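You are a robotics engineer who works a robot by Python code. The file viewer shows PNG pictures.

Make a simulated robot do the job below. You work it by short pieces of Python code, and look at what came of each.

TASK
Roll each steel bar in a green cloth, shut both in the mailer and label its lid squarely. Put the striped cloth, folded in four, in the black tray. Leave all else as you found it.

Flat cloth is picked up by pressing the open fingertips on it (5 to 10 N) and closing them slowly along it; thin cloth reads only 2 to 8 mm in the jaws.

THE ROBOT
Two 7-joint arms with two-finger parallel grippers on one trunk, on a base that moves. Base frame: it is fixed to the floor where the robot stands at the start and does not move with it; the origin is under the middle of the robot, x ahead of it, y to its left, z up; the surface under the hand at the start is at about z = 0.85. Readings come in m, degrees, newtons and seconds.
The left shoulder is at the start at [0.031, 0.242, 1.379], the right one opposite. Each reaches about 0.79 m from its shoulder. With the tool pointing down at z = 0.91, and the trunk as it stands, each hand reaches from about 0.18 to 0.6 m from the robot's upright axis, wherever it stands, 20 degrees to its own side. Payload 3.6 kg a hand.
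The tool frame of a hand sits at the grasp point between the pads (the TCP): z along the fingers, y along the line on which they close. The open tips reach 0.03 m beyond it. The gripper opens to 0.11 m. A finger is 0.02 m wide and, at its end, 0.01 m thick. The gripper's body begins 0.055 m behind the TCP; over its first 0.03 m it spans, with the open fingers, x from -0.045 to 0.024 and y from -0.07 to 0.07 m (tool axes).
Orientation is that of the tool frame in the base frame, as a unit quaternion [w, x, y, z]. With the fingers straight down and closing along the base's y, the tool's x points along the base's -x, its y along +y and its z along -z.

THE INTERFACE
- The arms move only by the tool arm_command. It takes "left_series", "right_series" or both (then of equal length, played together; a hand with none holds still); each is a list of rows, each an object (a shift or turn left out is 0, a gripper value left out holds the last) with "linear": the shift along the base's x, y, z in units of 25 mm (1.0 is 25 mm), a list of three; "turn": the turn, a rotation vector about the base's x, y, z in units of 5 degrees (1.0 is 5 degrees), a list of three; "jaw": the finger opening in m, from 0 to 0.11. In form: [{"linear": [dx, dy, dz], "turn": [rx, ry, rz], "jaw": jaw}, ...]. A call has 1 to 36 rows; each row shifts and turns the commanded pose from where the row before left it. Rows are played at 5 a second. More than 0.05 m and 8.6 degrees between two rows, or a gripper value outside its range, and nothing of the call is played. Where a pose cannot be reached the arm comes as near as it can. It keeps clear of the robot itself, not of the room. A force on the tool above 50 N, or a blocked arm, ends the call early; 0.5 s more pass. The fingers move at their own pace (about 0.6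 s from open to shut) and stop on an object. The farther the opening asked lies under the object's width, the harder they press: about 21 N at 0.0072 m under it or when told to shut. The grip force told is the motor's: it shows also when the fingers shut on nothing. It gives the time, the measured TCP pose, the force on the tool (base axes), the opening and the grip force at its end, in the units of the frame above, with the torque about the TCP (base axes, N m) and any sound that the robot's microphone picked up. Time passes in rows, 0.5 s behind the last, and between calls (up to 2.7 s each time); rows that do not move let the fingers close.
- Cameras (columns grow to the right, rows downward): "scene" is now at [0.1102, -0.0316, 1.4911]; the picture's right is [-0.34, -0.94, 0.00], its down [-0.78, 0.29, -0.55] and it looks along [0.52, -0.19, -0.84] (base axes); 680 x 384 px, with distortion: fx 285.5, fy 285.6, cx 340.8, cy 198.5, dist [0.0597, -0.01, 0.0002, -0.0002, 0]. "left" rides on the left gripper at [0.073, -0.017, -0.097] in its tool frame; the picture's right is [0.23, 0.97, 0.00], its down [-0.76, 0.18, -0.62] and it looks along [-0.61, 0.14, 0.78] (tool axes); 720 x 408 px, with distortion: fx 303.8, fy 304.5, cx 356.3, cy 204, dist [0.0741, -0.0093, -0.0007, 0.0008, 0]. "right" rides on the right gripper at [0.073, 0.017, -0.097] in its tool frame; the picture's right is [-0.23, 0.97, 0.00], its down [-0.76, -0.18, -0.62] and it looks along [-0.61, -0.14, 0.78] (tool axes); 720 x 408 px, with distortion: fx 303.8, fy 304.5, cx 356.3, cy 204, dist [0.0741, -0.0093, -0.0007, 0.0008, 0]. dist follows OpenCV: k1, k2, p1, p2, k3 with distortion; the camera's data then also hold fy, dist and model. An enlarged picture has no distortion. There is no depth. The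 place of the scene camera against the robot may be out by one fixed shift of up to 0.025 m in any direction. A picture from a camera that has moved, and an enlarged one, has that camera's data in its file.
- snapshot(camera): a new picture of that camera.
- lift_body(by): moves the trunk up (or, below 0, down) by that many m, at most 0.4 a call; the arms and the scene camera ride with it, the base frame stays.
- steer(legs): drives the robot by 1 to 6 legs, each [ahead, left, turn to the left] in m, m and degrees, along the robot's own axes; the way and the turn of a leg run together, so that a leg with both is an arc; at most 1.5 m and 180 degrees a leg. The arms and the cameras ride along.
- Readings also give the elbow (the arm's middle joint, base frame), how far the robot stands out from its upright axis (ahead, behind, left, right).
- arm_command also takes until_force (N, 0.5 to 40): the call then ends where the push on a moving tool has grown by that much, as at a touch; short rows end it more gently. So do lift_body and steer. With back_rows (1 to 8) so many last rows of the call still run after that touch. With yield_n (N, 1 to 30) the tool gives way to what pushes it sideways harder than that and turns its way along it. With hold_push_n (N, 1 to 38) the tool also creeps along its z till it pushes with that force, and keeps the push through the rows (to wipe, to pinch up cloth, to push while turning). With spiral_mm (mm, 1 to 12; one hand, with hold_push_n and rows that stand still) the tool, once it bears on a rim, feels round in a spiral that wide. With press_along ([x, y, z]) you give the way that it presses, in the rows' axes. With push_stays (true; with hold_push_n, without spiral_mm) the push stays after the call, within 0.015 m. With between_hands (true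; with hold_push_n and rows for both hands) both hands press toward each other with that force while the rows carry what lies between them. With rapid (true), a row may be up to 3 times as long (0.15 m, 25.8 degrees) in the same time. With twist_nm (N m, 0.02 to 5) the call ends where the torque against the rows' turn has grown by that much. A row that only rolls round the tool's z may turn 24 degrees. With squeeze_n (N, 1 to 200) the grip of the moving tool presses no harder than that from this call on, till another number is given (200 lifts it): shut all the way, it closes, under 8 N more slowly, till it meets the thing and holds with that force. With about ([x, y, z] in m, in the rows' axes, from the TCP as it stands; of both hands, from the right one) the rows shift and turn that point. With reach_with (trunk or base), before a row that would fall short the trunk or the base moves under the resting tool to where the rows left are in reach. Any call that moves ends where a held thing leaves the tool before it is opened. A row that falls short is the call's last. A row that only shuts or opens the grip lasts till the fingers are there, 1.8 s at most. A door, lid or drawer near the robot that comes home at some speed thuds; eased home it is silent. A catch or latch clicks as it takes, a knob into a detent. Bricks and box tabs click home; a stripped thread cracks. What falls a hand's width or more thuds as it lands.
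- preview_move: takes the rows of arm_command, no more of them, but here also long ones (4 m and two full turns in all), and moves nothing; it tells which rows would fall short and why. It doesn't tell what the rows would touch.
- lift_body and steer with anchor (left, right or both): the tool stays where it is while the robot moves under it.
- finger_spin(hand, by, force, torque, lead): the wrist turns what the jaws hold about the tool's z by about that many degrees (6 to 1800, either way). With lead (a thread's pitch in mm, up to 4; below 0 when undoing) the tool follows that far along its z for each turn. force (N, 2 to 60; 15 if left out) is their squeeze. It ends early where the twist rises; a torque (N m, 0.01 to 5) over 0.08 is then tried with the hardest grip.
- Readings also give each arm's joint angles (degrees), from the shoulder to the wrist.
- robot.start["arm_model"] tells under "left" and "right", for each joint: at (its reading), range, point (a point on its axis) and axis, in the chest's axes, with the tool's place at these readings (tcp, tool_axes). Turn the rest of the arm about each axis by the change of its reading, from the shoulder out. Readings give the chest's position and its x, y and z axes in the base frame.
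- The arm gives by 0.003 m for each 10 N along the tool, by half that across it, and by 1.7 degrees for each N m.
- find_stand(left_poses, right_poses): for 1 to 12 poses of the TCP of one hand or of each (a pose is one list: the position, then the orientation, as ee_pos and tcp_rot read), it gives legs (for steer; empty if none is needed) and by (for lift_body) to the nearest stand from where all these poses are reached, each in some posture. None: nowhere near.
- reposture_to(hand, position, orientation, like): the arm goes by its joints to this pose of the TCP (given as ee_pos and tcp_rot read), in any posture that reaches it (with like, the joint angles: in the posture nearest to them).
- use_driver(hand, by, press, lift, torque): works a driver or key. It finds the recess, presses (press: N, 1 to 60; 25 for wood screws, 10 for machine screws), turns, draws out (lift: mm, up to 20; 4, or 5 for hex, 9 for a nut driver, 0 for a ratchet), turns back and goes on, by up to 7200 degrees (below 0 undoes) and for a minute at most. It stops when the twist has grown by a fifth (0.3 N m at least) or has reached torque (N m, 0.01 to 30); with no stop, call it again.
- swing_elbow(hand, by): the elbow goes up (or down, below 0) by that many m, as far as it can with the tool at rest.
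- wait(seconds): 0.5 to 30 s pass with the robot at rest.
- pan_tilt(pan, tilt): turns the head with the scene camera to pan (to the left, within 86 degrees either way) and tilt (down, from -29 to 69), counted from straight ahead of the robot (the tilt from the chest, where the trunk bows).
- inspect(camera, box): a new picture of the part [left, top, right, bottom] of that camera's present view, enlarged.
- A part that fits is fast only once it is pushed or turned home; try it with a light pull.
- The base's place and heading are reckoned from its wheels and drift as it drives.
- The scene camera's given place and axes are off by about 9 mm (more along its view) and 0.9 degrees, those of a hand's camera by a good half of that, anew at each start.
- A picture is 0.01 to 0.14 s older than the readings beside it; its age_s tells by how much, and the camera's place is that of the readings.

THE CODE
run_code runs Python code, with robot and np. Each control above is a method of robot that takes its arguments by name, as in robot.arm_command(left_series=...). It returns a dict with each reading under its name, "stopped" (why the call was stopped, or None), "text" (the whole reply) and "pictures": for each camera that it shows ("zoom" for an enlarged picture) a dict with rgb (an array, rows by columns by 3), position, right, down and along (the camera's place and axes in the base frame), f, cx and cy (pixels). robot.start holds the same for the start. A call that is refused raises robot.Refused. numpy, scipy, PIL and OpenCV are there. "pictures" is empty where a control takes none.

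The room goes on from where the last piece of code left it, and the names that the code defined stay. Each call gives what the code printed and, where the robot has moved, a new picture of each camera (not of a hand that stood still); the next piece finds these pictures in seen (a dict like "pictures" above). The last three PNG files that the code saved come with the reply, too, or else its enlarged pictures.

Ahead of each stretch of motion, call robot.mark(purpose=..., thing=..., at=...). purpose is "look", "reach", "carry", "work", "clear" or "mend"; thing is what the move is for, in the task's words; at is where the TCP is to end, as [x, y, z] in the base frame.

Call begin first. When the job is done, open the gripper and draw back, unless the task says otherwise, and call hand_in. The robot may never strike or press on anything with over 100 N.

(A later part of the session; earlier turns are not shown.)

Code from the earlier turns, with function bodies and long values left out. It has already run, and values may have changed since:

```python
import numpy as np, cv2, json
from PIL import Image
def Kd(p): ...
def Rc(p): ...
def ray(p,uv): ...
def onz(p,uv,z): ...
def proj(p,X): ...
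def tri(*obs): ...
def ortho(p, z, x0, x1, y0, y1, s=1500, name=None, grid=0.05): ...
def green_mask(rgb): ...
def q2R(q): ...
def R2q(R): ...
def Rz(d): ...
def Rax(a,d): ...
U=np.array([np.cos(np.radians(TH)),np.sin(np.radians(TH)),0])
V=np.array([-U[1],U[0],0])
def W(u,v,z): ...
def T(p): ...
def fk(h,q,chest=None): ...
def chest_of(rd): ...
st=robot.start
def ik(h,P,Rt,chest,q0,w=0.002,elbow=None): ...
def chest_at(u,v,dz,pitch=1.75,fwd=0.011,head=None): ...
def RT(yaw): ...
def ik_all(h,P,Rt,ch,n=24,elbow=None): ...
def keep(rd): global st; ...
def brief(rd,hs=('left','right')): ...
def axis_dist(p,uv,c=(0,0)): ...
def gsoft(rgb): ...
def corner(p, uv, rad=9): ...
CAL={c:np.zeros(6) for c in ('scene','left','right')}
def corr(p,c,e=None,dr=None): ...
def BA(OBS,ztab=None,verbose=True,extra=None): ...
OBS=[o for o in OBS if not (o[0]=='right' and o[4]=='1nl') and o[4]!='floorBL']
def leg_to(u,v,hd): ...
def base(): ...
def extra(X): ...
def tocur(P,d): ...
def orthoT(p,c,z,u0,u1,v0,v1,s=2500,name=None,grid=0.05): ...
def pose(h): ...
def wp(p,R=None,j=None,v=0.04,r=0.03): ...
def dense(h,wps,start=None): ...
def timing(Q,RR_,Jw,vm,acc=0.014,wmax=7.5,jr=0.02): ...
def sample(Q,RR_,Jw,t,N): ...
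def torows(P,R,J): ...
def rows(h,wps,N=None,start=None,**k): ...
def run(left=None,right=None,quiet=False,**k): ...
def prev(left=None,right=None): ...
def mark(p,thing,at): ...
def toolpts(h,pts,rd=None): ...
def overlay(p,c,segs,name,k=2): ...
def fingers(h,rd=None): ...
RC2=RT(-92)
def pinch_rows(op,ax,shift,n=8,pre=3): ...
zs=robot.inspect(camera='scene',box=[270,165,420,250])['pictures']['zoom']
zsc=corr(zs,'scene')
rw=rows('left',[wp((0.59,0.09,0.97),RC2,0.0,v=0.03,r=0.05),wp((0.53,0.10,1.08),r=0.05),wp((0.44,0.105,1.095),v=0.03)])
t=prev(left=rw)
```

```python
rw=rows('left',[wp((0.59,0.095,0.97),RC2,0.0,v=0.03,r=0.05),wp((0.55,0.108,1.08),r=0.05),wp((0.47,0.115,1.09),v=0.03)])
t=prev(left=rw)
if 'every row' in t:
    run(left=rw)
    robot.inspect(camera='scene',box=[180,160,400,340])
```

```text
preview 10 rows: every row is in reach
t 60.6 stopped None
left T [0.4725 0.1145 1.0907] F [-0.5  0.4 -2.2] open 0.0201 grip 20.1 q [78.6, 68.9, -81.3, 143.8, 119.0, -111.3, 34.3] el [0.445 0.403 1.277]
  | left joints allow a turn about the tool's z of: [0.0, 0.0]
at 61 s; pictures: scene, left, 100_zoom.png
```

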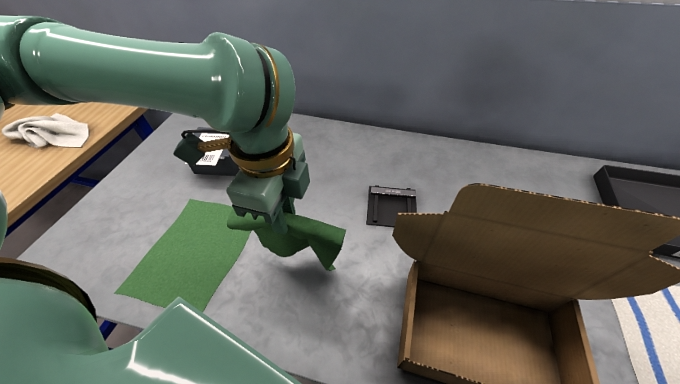

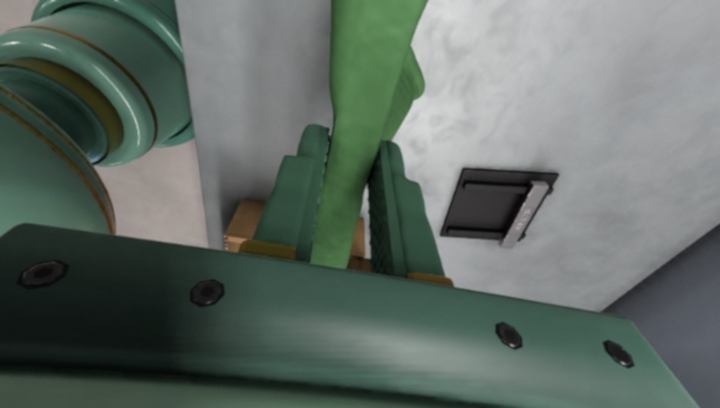

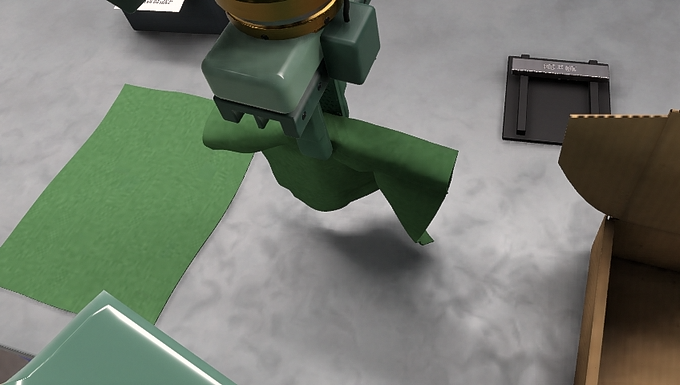

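```python
def onu(p,uv,u):
    o,v=ray(p,uv);return T(o+v*(u-o@U)/(v@U))
def onv(p,uv,vv):
    o,v=ray(p,uv);return T(o+v*(vv-o@V)/(v@V))
zs=robot.inspect(camera='scene',box=[220,200,360,280])['pictures']['zoom'];zsc=corr(zs,'scene')
zl=robot.inspect(camera='left',box=[280,0,520,170])['pictures']['zoom']
sc=corr(seen['scene'],'scene')
for uv in ((283,256),(330,269),(262,245),(308,247),(345,230)): print(uv,onu(sc,uv,0.485),onu(sc,uv,0.50))
```

```text
(283, 256) [0.485  0.1492 0.9145] [0.5    0.1612 0.8801]
(330, 269) [0.485  0.0527 0.9051] [0.5    0.0583 0.87  ]
(262, 245) [0.485  0.1873 0.9426] [0.5    0.2018 0.9101]
(308, 247) [0.485  0.0907 0.9768] [0.5    0.0988 0.9465]
(345, 230) [0.485  0.0229 1.0599] [0.5    0.0265 1.0352]
at 64 s; pictures: 102_zoom.png, 103_zoom.png
```

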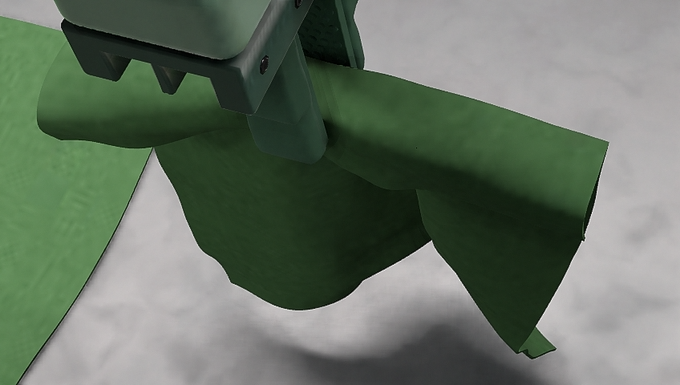

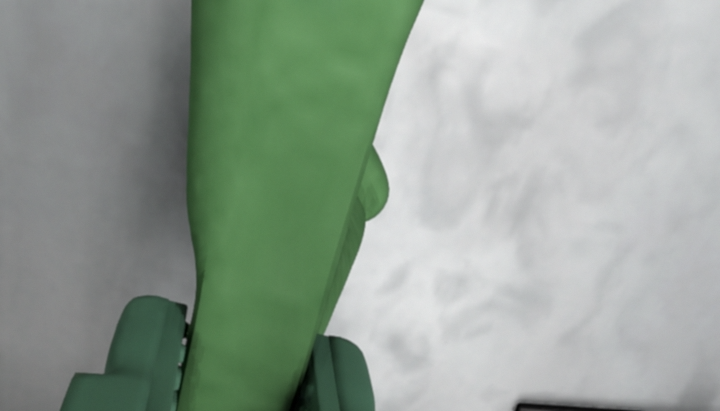

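```python
mark('work','green cloth (roll: bring its long end under the bar)',(0.63,0.112,0.888))
rw=rows('left',[wp((0.485,0.115,1.05),RC2,0.0,v=0.02,r=0.02),wp((0.60,0.113,0.915),v=0.025,r=0.02),wp((0.635,0.112,0.892),v=0.015)])
t=prev(left=rw)
if 'every row' in t:
    run(left=rw)
    robot.inspect(camera='scene',box=[220,190,400,320])
```

```text
preview 13 rows: every row is in reach
t 66.7 stopped None
left T [0.6334 0.1118 0.8923] F [ 0.1  0.1 -1.1] open 0.0201 grip 21.9 q [57.2, 50.0, -80.9, 92.2, 90.2, -85.9, -6.9] el [0.473 0.331 1.182]
  | left joints allow a turn about the tool's z of: [160.0, -180.0]
at 67 s; pictures: scene, left, 106_zoom.png
```

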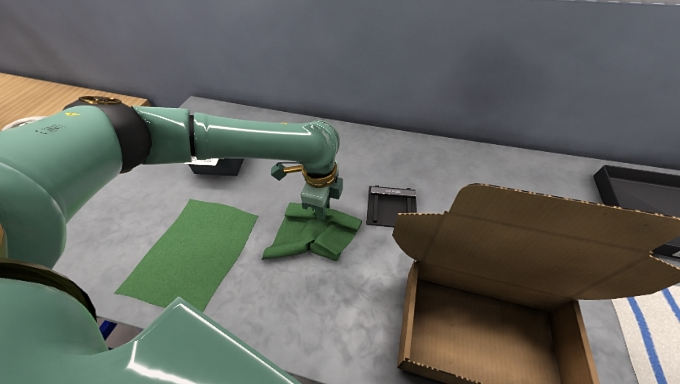

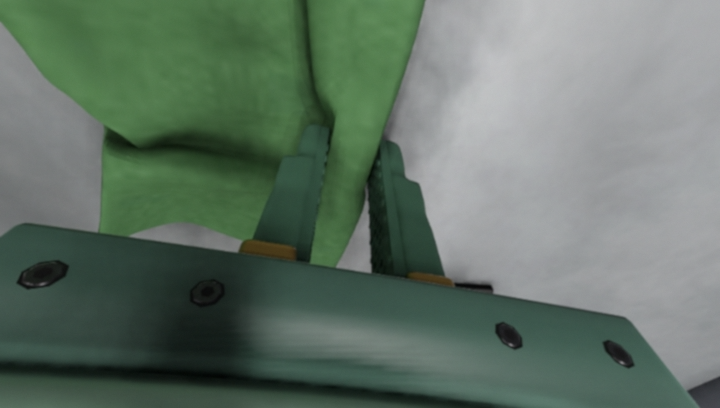

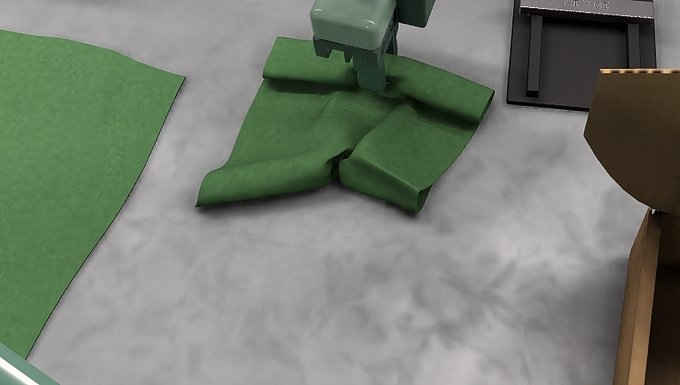

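```python
zs=robot.inspect(camera='scene',box=[255,200,368,270])['pictures']['zoom']
Image.fromarray(zs['rgb']).resize((1240,768),Image.LANCZOS).save('b.png')
orthoT(zs,'scene',0.862,0.45,0.68,-0.01,0.24,3200,'a.png',0.02)
zl=robot.inspect(camera='left',box=[0,0,430,245])['pictures']['zoom']
Image.fromarray(zl['rgb']).save('c.png')
```

```text
at 67 s; pictures: b.png, a.png, c.png
```

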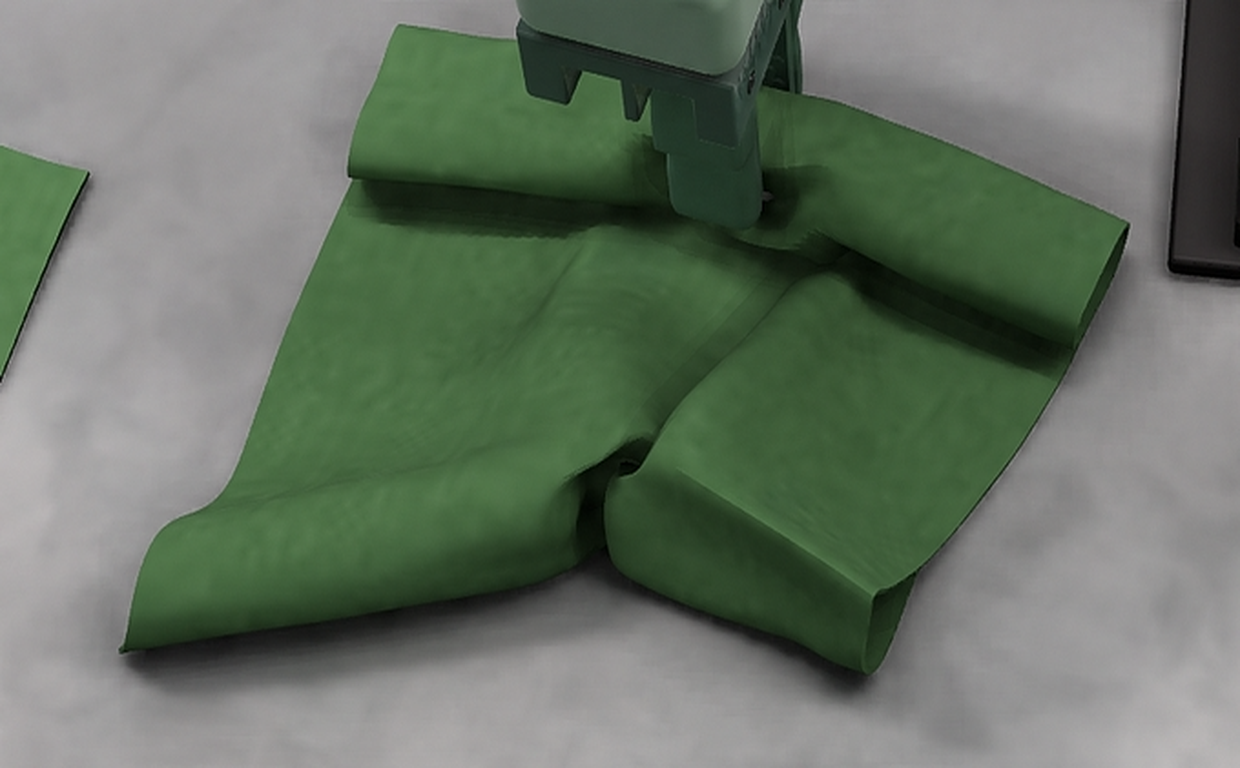

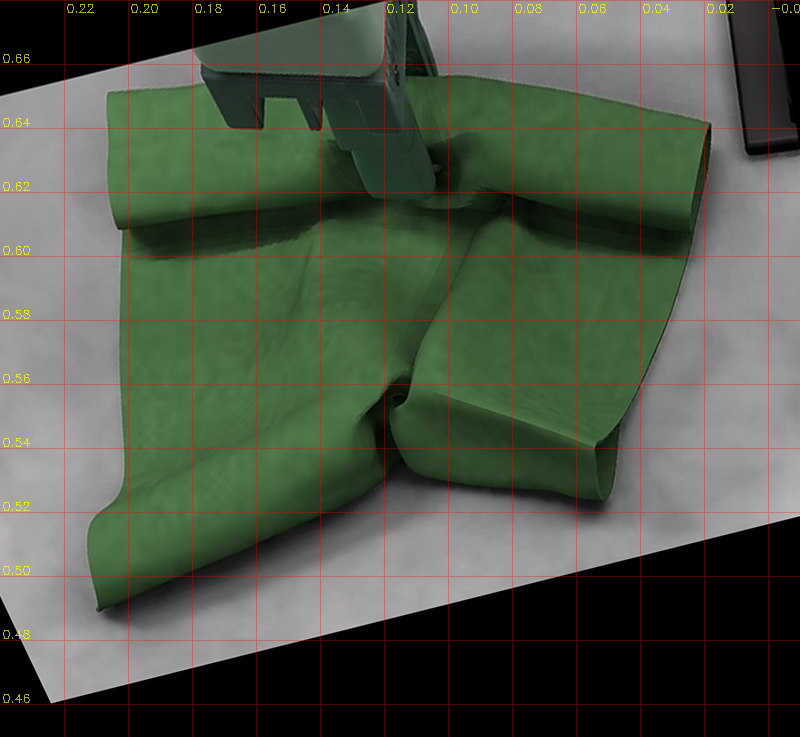

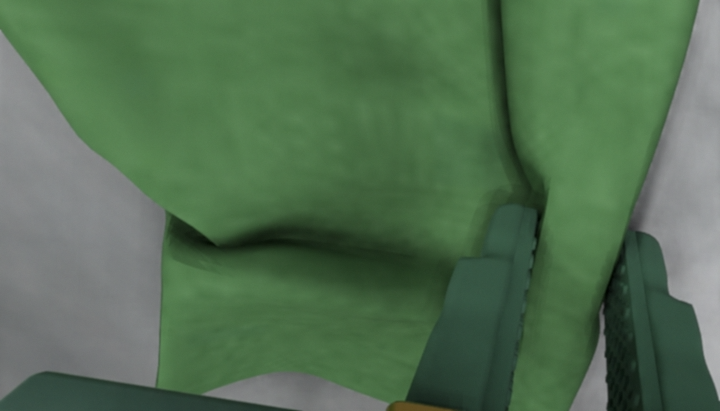

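```python
mark('mend','green cloth (its end doubled under)',(0.475,0.125,1.095))
rw=rows('left',[wp((0.52,0.12,0.99),RC2,0.0,v=0.035,r=0.04),wp((0.478,0.125,1.10),v=0.035)])
t=prev(left=rw)
if 'every row' in t:
    run(left=rw)
    zs=robot.inspect(camera='scene',box=[215,195,355,285])['pictures']['zoom']
    Image.fromarray(zs['rgb']).resize((1200,770),Image.LANCZOS).save('b.png')
```

```text
preview 10 rows: every row is in reach
t 69.1 stopped None
left T [0.4769 0.1245 1.0999] F [ 0.8 -0.3 -2. ] open 0.0201 grip 20.9 q [78.3, 71.4, -78.3, 143.6, 121.8, -112.5, 32.1] el [0.434 0.413 1.28 ]
  | left joints allow a turn about the tool's z of: [230.0, -140.0]
at 69 s; pictures: scene, left, b.png
```

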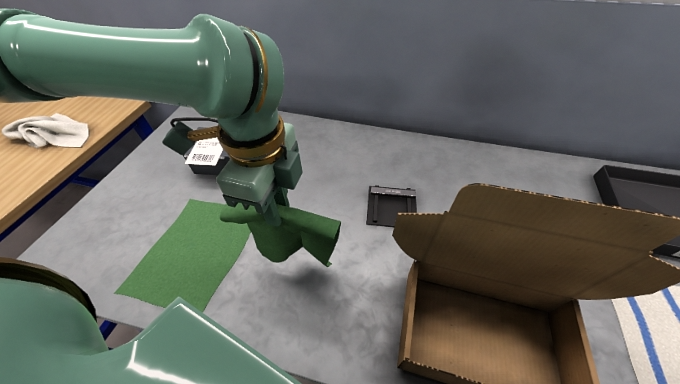

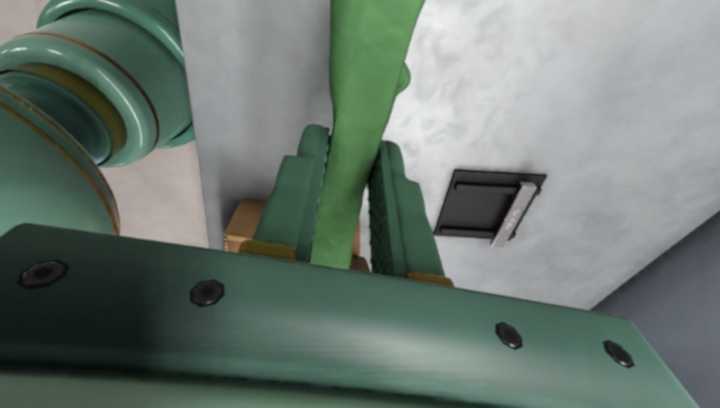

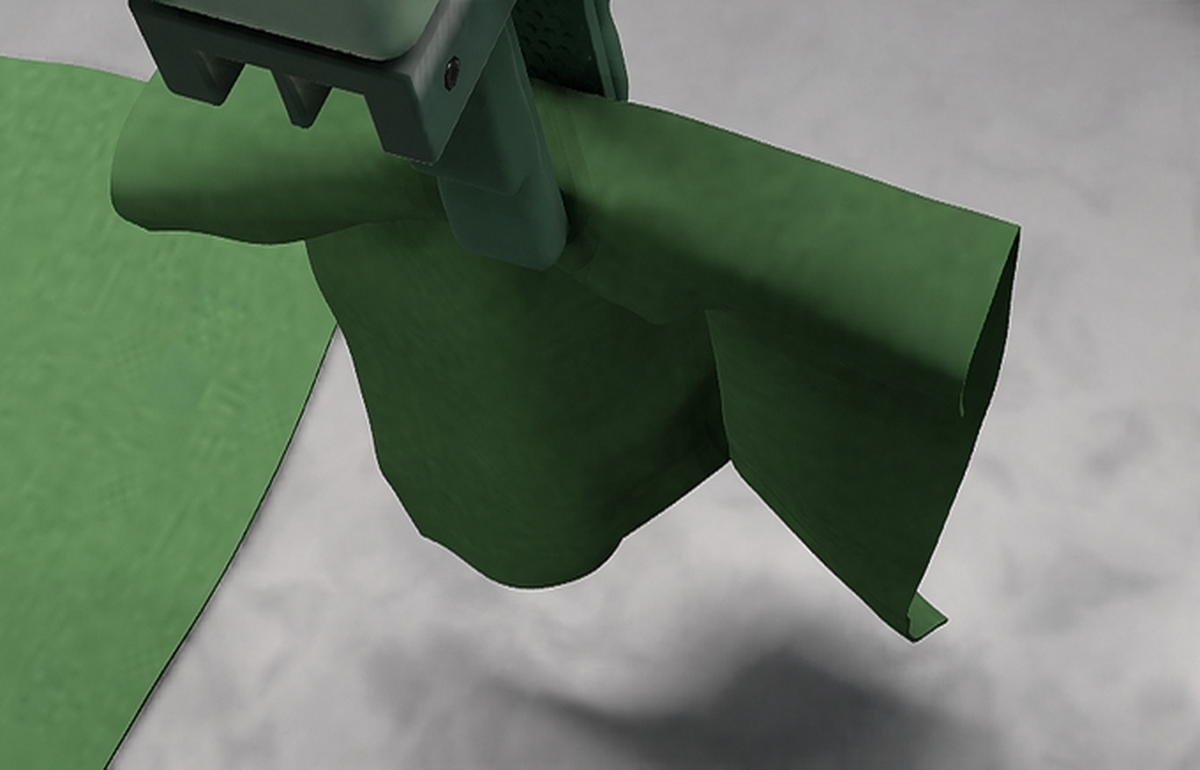

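```python
mark('work','green cloth (roll: bring its long end under the bar)',(0.715,0.135,0.89))
rw=rows('left',[wp((0.515,0.127,1.076),RC2,0.0,v=0.02,r=0.02),wp((0.565,0.13,1.067),v=0.02),wp((0.61,0.132,1.05),v=0.022),wp((0.655,0.134,1.018),v=0.025),wp((0.695,0.135,0.965),v=0.025),wp((0.718,0.135,0.893),v=0.02)])
t=prev(left=rw)
if 'every row' in t:
    run(left=rw)
    zs=robot.inspect(camera='scene',box=[245,165,385,255])['pictures']['zoom']
    Image.fromarray(zs['rgb']).resize((1200,770),Image.LANCZOS).save('b.png')
```

```text
preview 17 rows: every row is in reach
t 73.2 stopped None
left T [0.72   0.1365 0.8923] F [-0.5 -0.4 -1.4] open 0.0201 grip 21.2 q [59.9, 42.2, -75.5, 67.3, 95.4, -86.3, -26.2] el [0.494 0.294 1.18 ]
  | left joints allow a turn about the tool's z of: [140.0, -200.0]
at 73 s; pictures: scene, left, b.png
```

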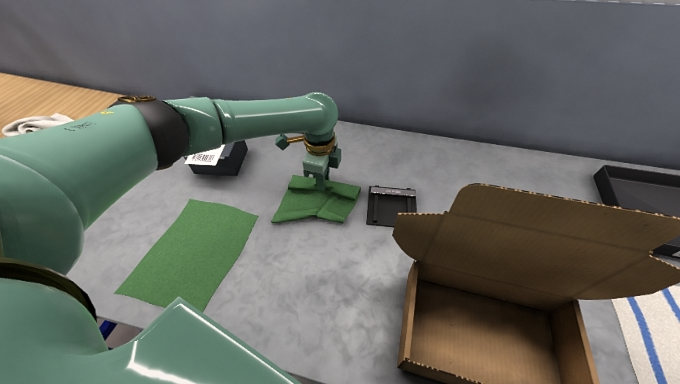

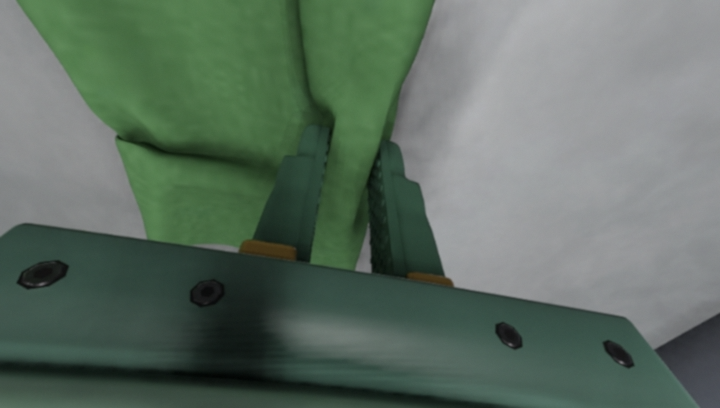

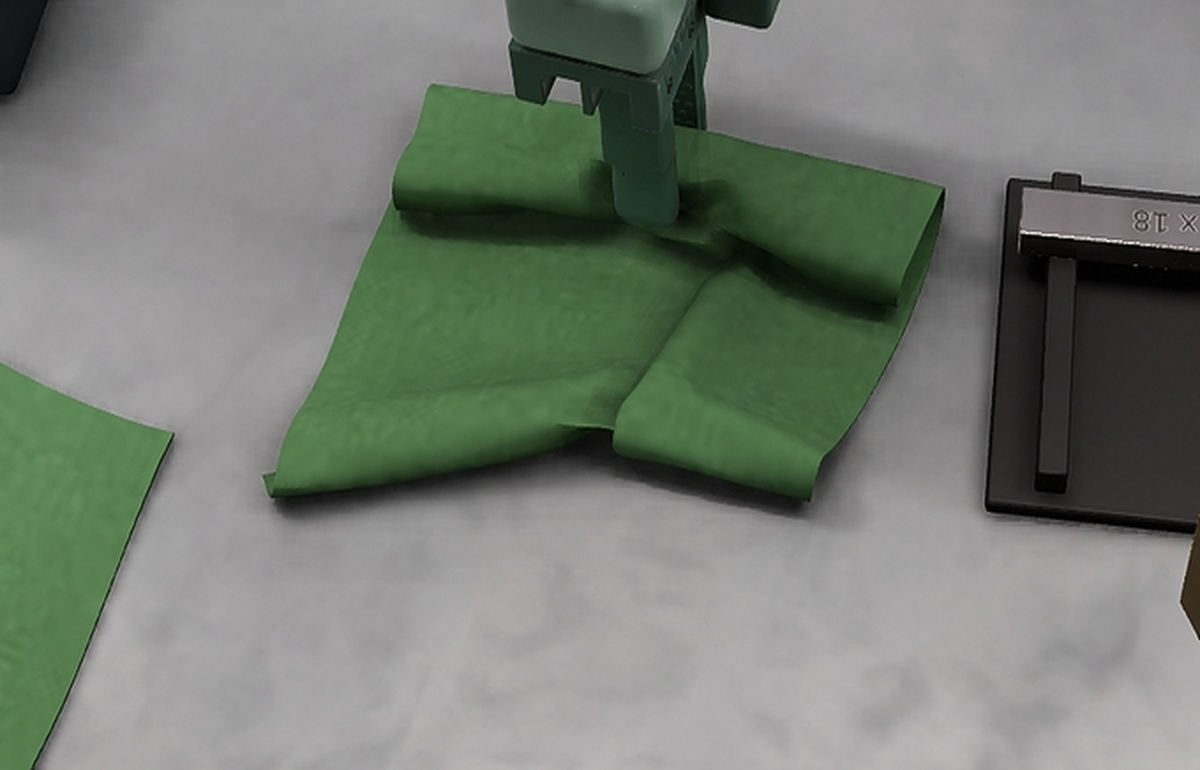

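```python
E,zt,D,X=BA(OBS,ztab=0.852,extra=extra);CAL.update(E)
XC={k:T(tocur(X[k],D[1])) for k in X}
for k_ in XC: print(k_,XC[k_])
def totool(h,P,rd=None):
    rd=rd or st;return (np.array(P)-rd[h+'_ee_pos'])@q2R(rd[h+'_tcp_rot'])
def ontool(h,p,uv,ax,val):
    o,v=ray(corr(p,h),uv);o=totool(h,o);v=v@q2R(st[h+'_tcp_rot']);return o+v*(val-o[ax])/v[ax]
for uv in ((20,225),(625,316),(240,243),(445,277)): print(uv,ontool('left',seen['left'],uv,2,-0.055),ontool('left',seen['left'],uv,0,0.024))
for uv in ((329,125),(305,127),(283,157),(381,140),(400,146),(420,184)): print(uv,ontool('left',seen['left'],uv,0,0.01))
zz=robot.inspect(camera='left',box=[220,90,480,237])['pictures']['zoom']
overlay(zz,'left',fingers('left'),'a.png',1.5)
orthoT(zs,'scene',0.857,0.55,0.78,0.01,0.27,3200,'b.png',0.02);
```

```text
rms 0.4639262747373347 zt 0.8521231260741352 {1: array([ 0.0003, -0.0035,  0.0113])}
scene [ 0.27 -0.37  0.31] [-7.5  3.9  1.2]
left [-0.32  0.07 -0.42] [3.1 1.9 6.4]
right [-0.41 -0.45  0.53] [  3.7 -10.    2.1]
[]
1fl [0.6031 0.4554 0.8527]
1fr [0.5962 0.2675 0.8521]
1nl [0.3577 0.465  0.8518]
1nr [0.3508 0.2768 0.852 ]
2fl [0.6004 0.1858 0.8522]
2fr [ 0.5928 -0.0026  0.852 ]
2nl [0.3541 0.1947 0.8521]
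2nr [0.3468 0.0065 0.8524]
barF_fl [0.7327 0.0147 0.8764]
barF_fr [ 0.7476 -0.0942  0.8763]
barF_nl [0.7151 0.0125 0.8764]
barF_nr [ 0.7301 -0.0962  0.8762]
barN_fl [0.6731 0.0073 0.8763]
barN_fr [ 0.6871 -0.1016  0.8762]
barN_nl [0.6557 0.005  0.8763]
barN_nr [ 0.6706 -0.1035  0.8762]
dustLtop [ 0.5296 -0.0502  1.0612]
labL [0.6533 0.4662 0.9273]
labR [0.6666 0.392  0.9269]
lidTL [ 0.5287 -0.1129  1.0907]
wallBLo [ 0.5274 -0.1021  0.9285]
wallFLo [ 0.3626 -0.0997  0.9251]
(20, 225) [ 0.0215 -0.0578 -0.055 ] [ 0.024  -0.0554 -0.0571]
(625, 316) [ 0.0221  0.057  -0.055 ] [ 0.024   0.0541 -0.0566]
(240, 243) [ 0.0249 -0.0242 -0.055 ] [ 0.024  -0.0244 -0.0542]
(445, 277) [ 0.0245  0.0155 -0.055 ] [ 0.024   0.0159 -0.0545]
(329, 125) [ 0.01   -0.0118  0.0326]
(305, 127) [ 0.01   -0.0214  0.0256]
(283, 157) [ 0.01   -0.0256 -0.0005]
(381, 140) [0.01   0.0118 0.0293]
(400, 146) [0.01   0.0204 0.0275]
(420, 184) [0.01   0.0252 0.0002]
at 73 s; pictures: a.png, b.png
```

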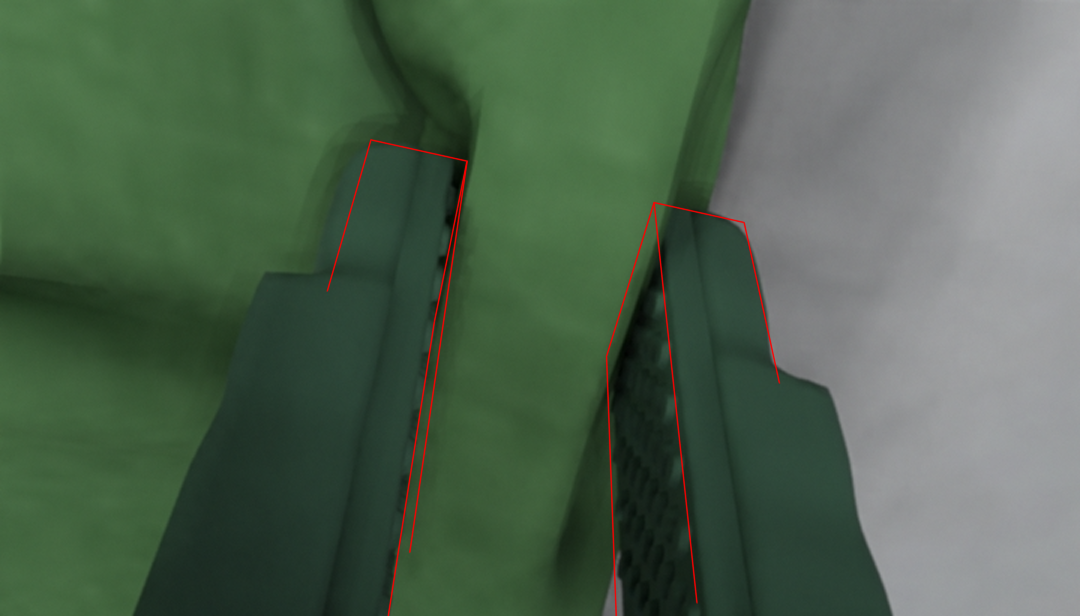

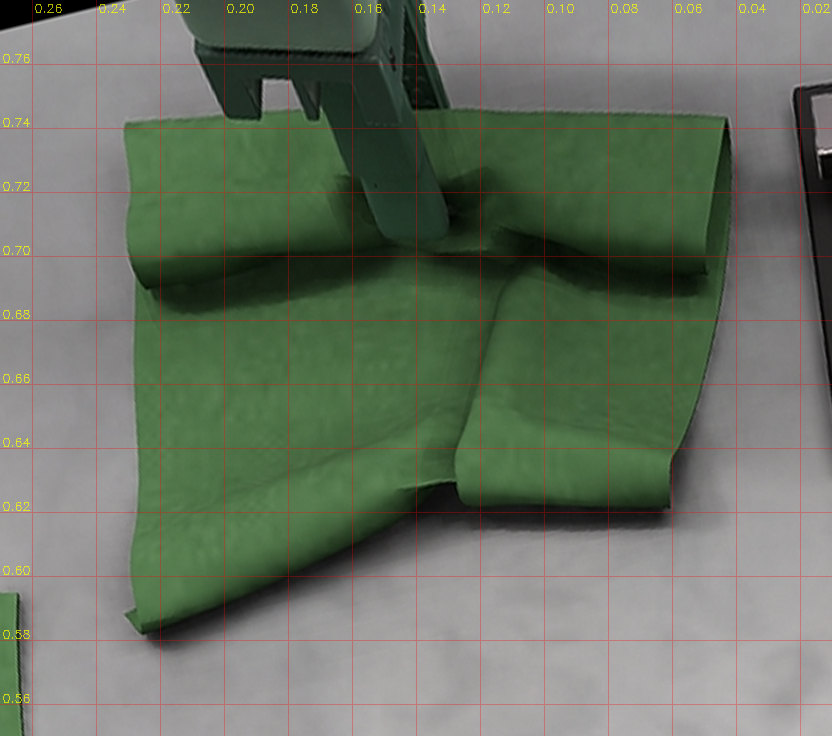

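```python
Z0=0.8505
p,_=pose('left');uc,vc=p[0],p[1]
mark('work','steel bar in the green cloth (roll it on)',(uc-0.085,vc,0.897))
rw=rows('left',[wp((uc,vc,0.8872),RC2,0.0,v=0.005)])+[dict(jaw=0.032)]
run(left=rw)
def stroke(uc,vc,op=0.07,zb=0.852,hw=0.0105,k=1.0):
    piv=uc-0.009;pts=[(hw*1000+13,8),(hw*1000+9.5,8.5),(12,16),(2,20.5),(-10,21),(-22,22),(-34,19),(-42,15.5)]
    return [wp((piv+x/1000-op/2,vc,zb+z*k/1000+0.03),RC2,op,v=0.008 if i else 0.012,r=0.005 if i else 0) for i,(x,z) in enumerate(pts)]
w=stroke(uc,vc)
rw=rows('left',w[:1],jr=0.013);run(left=rw)
```

```text
t 78.6 stopped None
left T [0.7182 0.1357 0.8891] F [-0.8 -0.9  0.2] open 0.0324 grip 0.0 q [59.5, 41.8, -75.5, 66.6, 95.1, -85.8, -26.6] el [0.492 0.292 1.175]
  | left joints allow a turn about the tool's z of: [140.0, -200.0]
t 79.8 stopped None
left T [0.6989 0.1373 0.8889] F [-0.2  0.4 -0.1] open 0.0704 grip 0.0 q [58.3, 44.8, -76.1, 73.5, 94.1, -85.7, -22.5] el [0.485 0.307 1.177]
  | left joints allow a turn about the tool's z of: [150.0, -190.0]
at 80 s; pictures: scene, left
```

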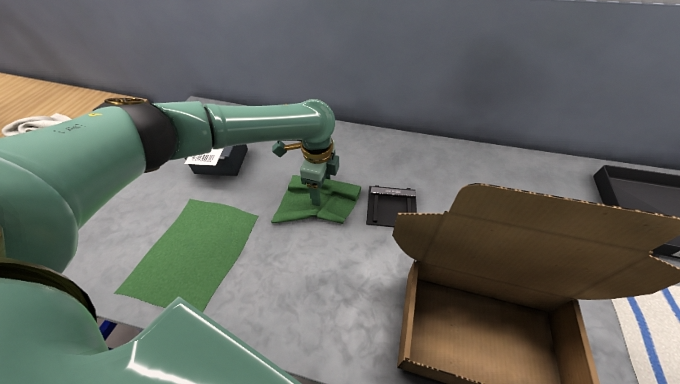

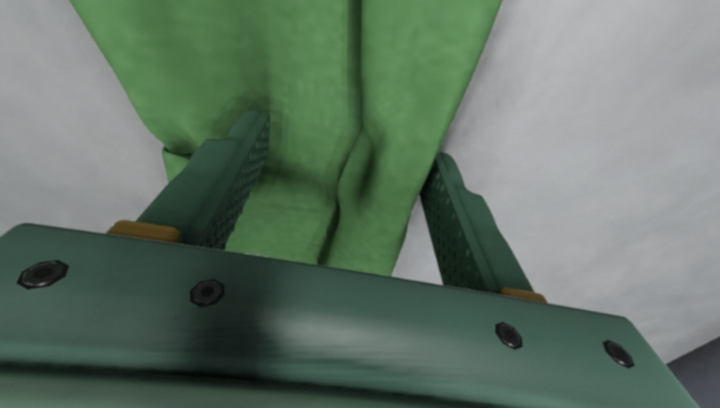

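```python
w=stroke(0.718,0.136)
rw=rows('left',w[1:]);run(left=rw)
zs=robot.inspect(camera='scene',box=[245,165,385,255])['pictures']['zoom']
Image.fromarray(zs['rgb']).resize((1200,770),Image.LANCZOS).save('b.png')
```

```text
t 82.2 stopped None
left T [0.6319 0.137  0.8958] F [ 0.  -0.5  0.2] open 0.0704 grip 0.0 q [55.1, 53.3, -77.9, 93.1, 91.5, -86.3, -10.1] el [0.462 0.351 1.183]
  | left joints allow a turn about the tool's z of: [160.0, -180.0]
at 82 s; pictures: scene, left, b.png
```

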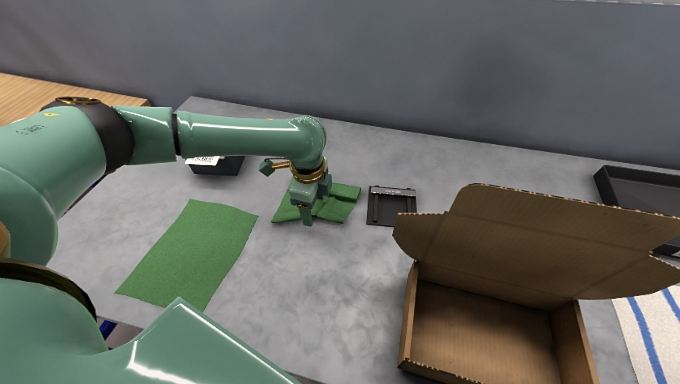

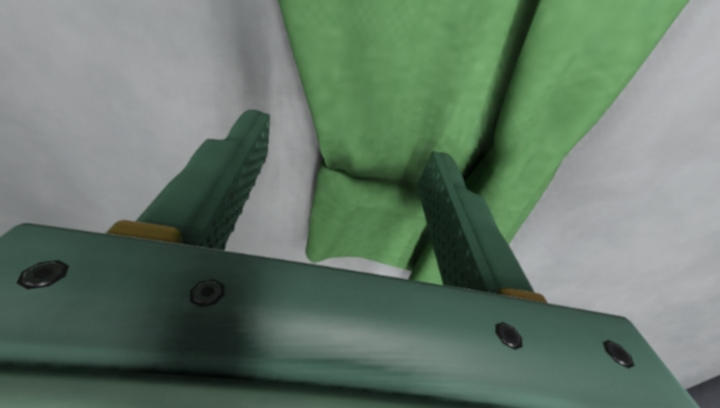

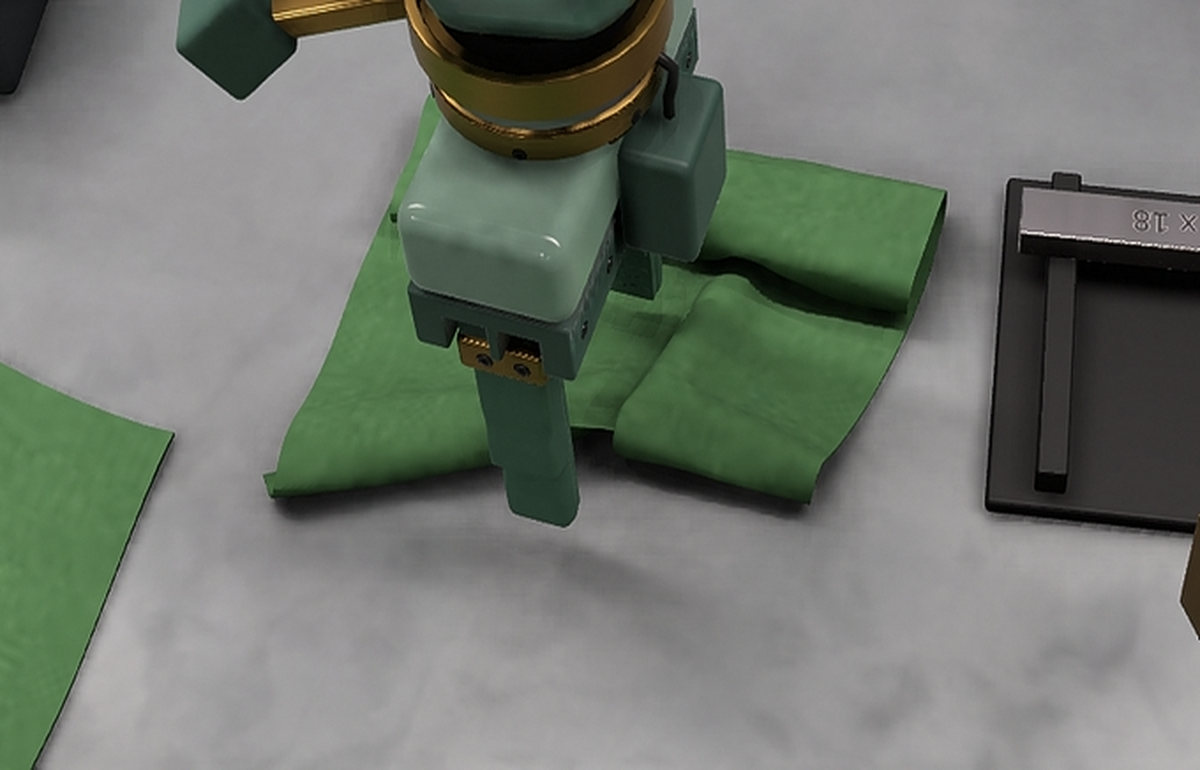

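```python
def stroke(uc,vc,pts,op=0.07,zb=0.852,v=0.008):
    piv=uc-0.009
    return [wp((piv+x/1000-op/2,vc,zb+z/1000+0.03),RC2,op,v=v,r=0.004) for x,z in pts]
mark('mend','steel bar in the green cloth (stroke again, lower)',(0.703,0.136,0.886))
rw=rows('left',[wp((0.64,0.137,0.908),RC2,0.07,v=0.025,r=0.01),wp((0.706,0.136,0.908),v=0.025,r=0.01),wp((0.705,0.136,0.8855),v=0.012)]);run(left=rw)
mark('work','steel bar in the green cloth (roll it on)',(0.63,0.136,0.897))
rw=rows('left',stroke(0.718,0.136,[(17,4.5),(8,12),(-1,18),(-12,20)]));run(left=rw)
zs=robot.inspect(camera='scene',box=[245,165,385,255])['pictures']['zoom']
Image.fromarray(zs['rgb']).resize((1200,770),Image.LANCZOS).save('b.png')
```

```text
t 83.8 stopped None
left T [0.7055 0.1341 0.8877] F [ 0.2 -0.5  0. ] open 0.0704 grip 0.1 q [58.2, 43.1, -75.0, 70.4, 94.1, -86.2, -24.1] el [0.49  0.301 1.174]
  | left joints allow a turn about the tool's z of: [140.0, -190.0]
t 85.6 stopped None
left T [0.6623 0.1371 0.9018] F [-0.3  0.3  0.8] open 0.0704 grip 0.2 q [56.6, 50.5, -76.0, 86.1, 93.7, -87.7, -14.7] el [0.472 0.336 1.184]
  | left joints allow a turn about the tool's z of: [150.0, -180.0]
at 86 s; pictures: scene, left, b.png
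```

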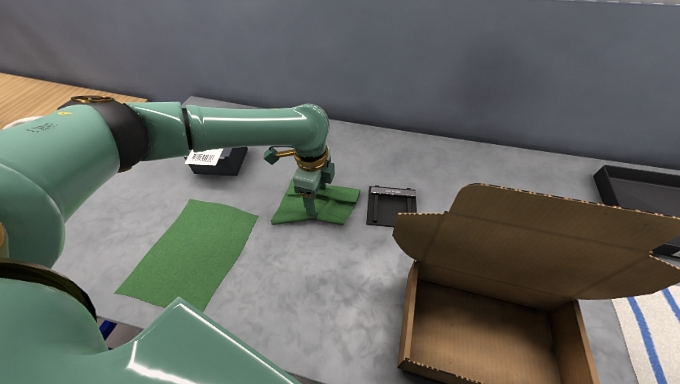

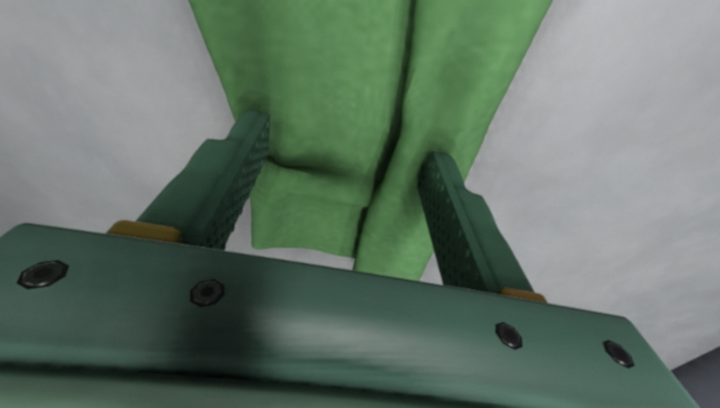

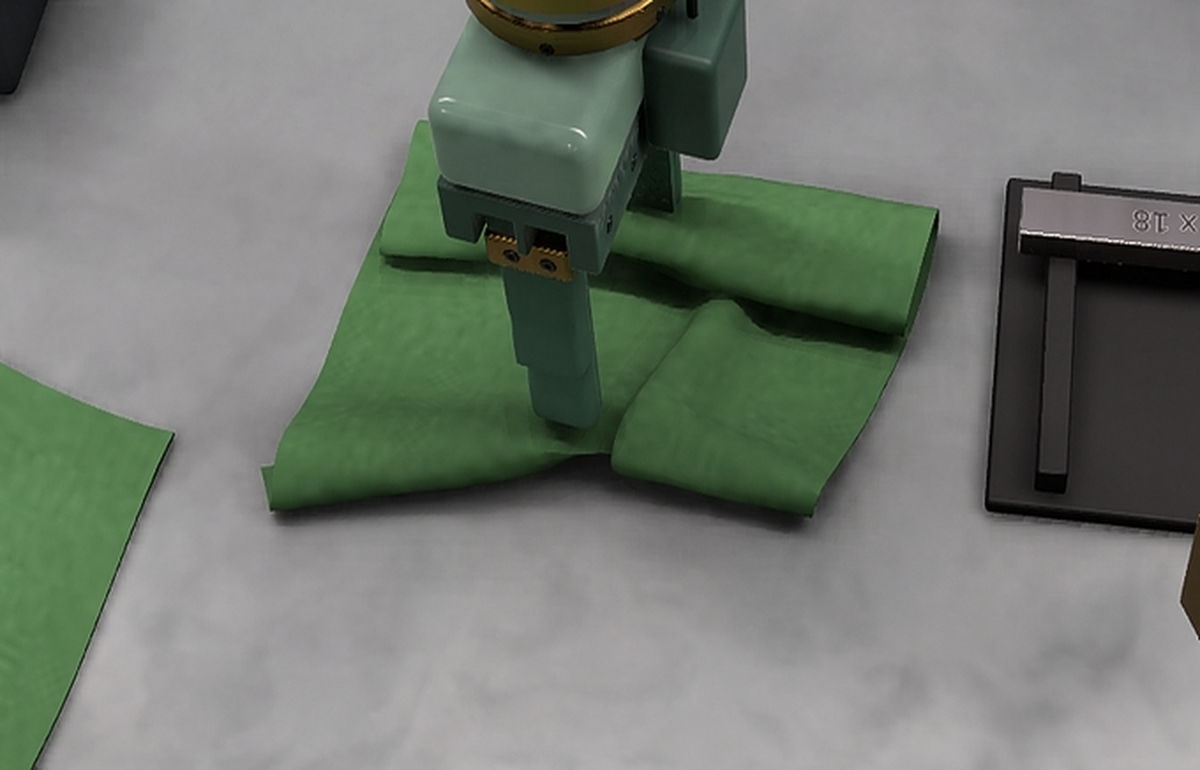

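```python
zz=robot.inspect(camera='scene',box=[100,185,290,325])['pictures']['zoom']
orthoT(zz,'scene',0.852,0.32,0.64,0.24,0.50,2600,'a.png',0.02)
RB=RT(-90+7.8)
rwB=rows('left',[wp((0.67,0.13,0.945),RC2,0.06,v=0.03,r=0.025),wp((0.731,-0.039,0.945),RB,0.04,r=0.025),wp((0.731,-0.039,0.898),j=0.036,v=0.014)])
prev(left=rwB)
```

```text
preview 11 rows: every row is in reach
at 86 s; pictures: scene, a.png
```

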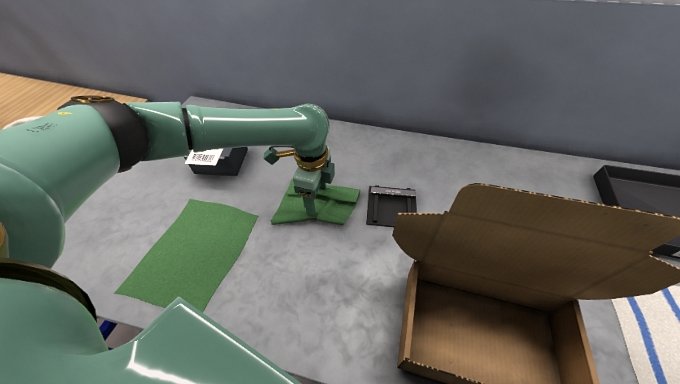

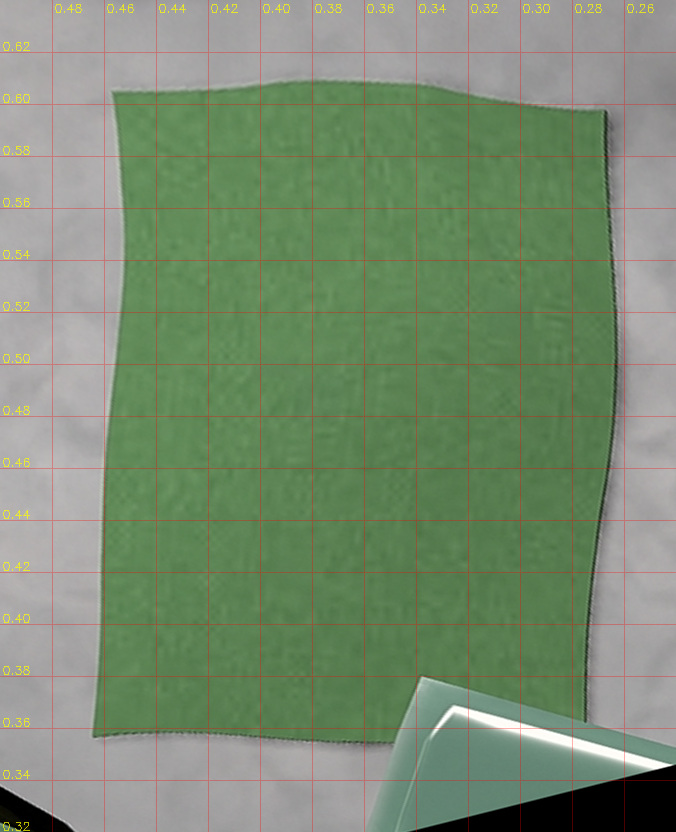

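```python
mark('reach','second steel bar',(0.731,-0.039,0.898))
run(left=rwB+[dict(jaw=0.0)])
assert 0.012<st['left_opening']<0.021 and not st['stopped']
mark('carry','second steel bar onto the other green cloth',(0.533,0.359,0.886))
rw=rows('left',[wp((0.73,-0.037,0.95),RB,0.0,v=0.025,r=0.03),wp((0.58,0.20,0.965),RT(-88),r=0.08),wp((0.533,0.359,0.93),RC2,r=0.03),wp((0.533,0.359,0.888),v=0.015)])
t=prev(left=rw)
if 'every row' in t: run(left=rw)
```

```text
t 88.7 stopped None
left T [ 0.7313 -0.0401  0.8982] F [ 0.4 -1.5 -0.3] open 0.0176 grip 20.6 q [66.5, 13.7, -77.7, 43.6, 93.9, -89.2, -10.2] el [0.518 0.14  1.174]
  | left joints allow a turn about the tool's z of: [160.0, -180.0]
preview 18 rows: every row is in reach
t 92.8 stopped None
left T [0.5337 0.3594 0.8866] F [ 0.5 -0.4 -1.9] open 0.0175 grip 21.1 q [41.8, 87.5, -83.0, 102.7, 89.9, -55.4, -40.6] el [0.352 0.463 1.279]
  | left joints allow a turn about the tool's z of: [130.0, -210.0]
at 93 s; pictures: scene, left
```

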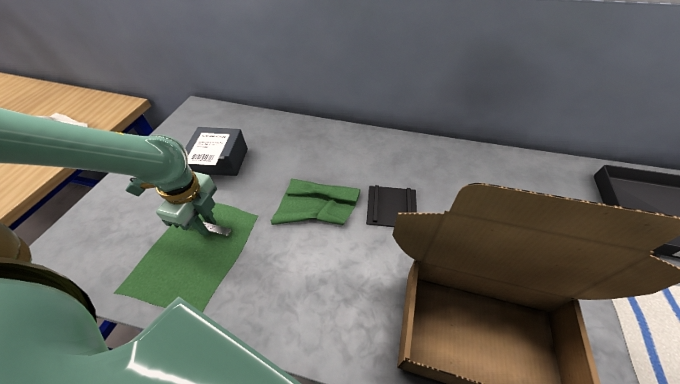

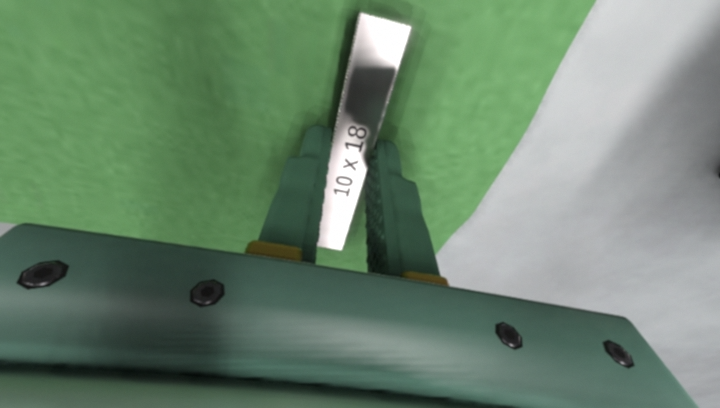

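```python
mark('carry','second steel bar onto the other green cloth',(0.533,0.359,0.883))
run(left=[dict(linear=[0,0,-0.07]),dict(linear=[0,0,-0.06]),dict(jaw=0.034)],quiet=True)
mark('clear','second steel bar',(0.56,0.20,0.99))
rw=rows('left',[wp((0.534,0.358,0.96),RC2,0.032,v=0.03,r=0.04),wp((0.56,0.12,0.99),RT(-107))])
run(left=rw)
lg=leg_to(0.13,0.24,0);print(lg)
mark('reach','green cloth (free end, both hands)',(0.60,0.21,0.885))
keep(robot.steer(legs=[lg]));brief(st);print(base())
keep(robot.pan_tilt(pan=-3,tilt=56))
```

```text
t 96.3 stopped None
left T [0.5612 0.1216 0.99  ] F [-0.3 -0.6 -0.1] open 0.0326 grip 0.1 q [60.7, 62.4, -76.9, 119.9, 100.2, -100.8, -3.3] el [0.451 0.383 1.222]
  | left joints allow a turn about the tool's z of: [170.0, -170.0]
[-0.03825410246786716, 0.28994191663203395, 15.7]
t 99.3 stopped None
left T [0.4981 0.5213 0.9891] F [ 0.   0.7 -0.8] open 0.0326 grip 0.1 q [60.5, 62.7, -76.8, 120.1, 99.9, -100.2, -3.6] el [0.32  0.745 1.224]
right T [ 0.4051 -0.1922  1.1689] F [-0.2 -0.2  0.6] open 0.1101 grip 0.1 q [22.2, 123.1, -28.2, 131.5, 132.9, -77.7, -34.6] el [ 0.15  -0.273  1.469]
(array([0.1315, 0.2414]), 0.1999999999999993)
at 101 s; pictures: scene, right, left
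```

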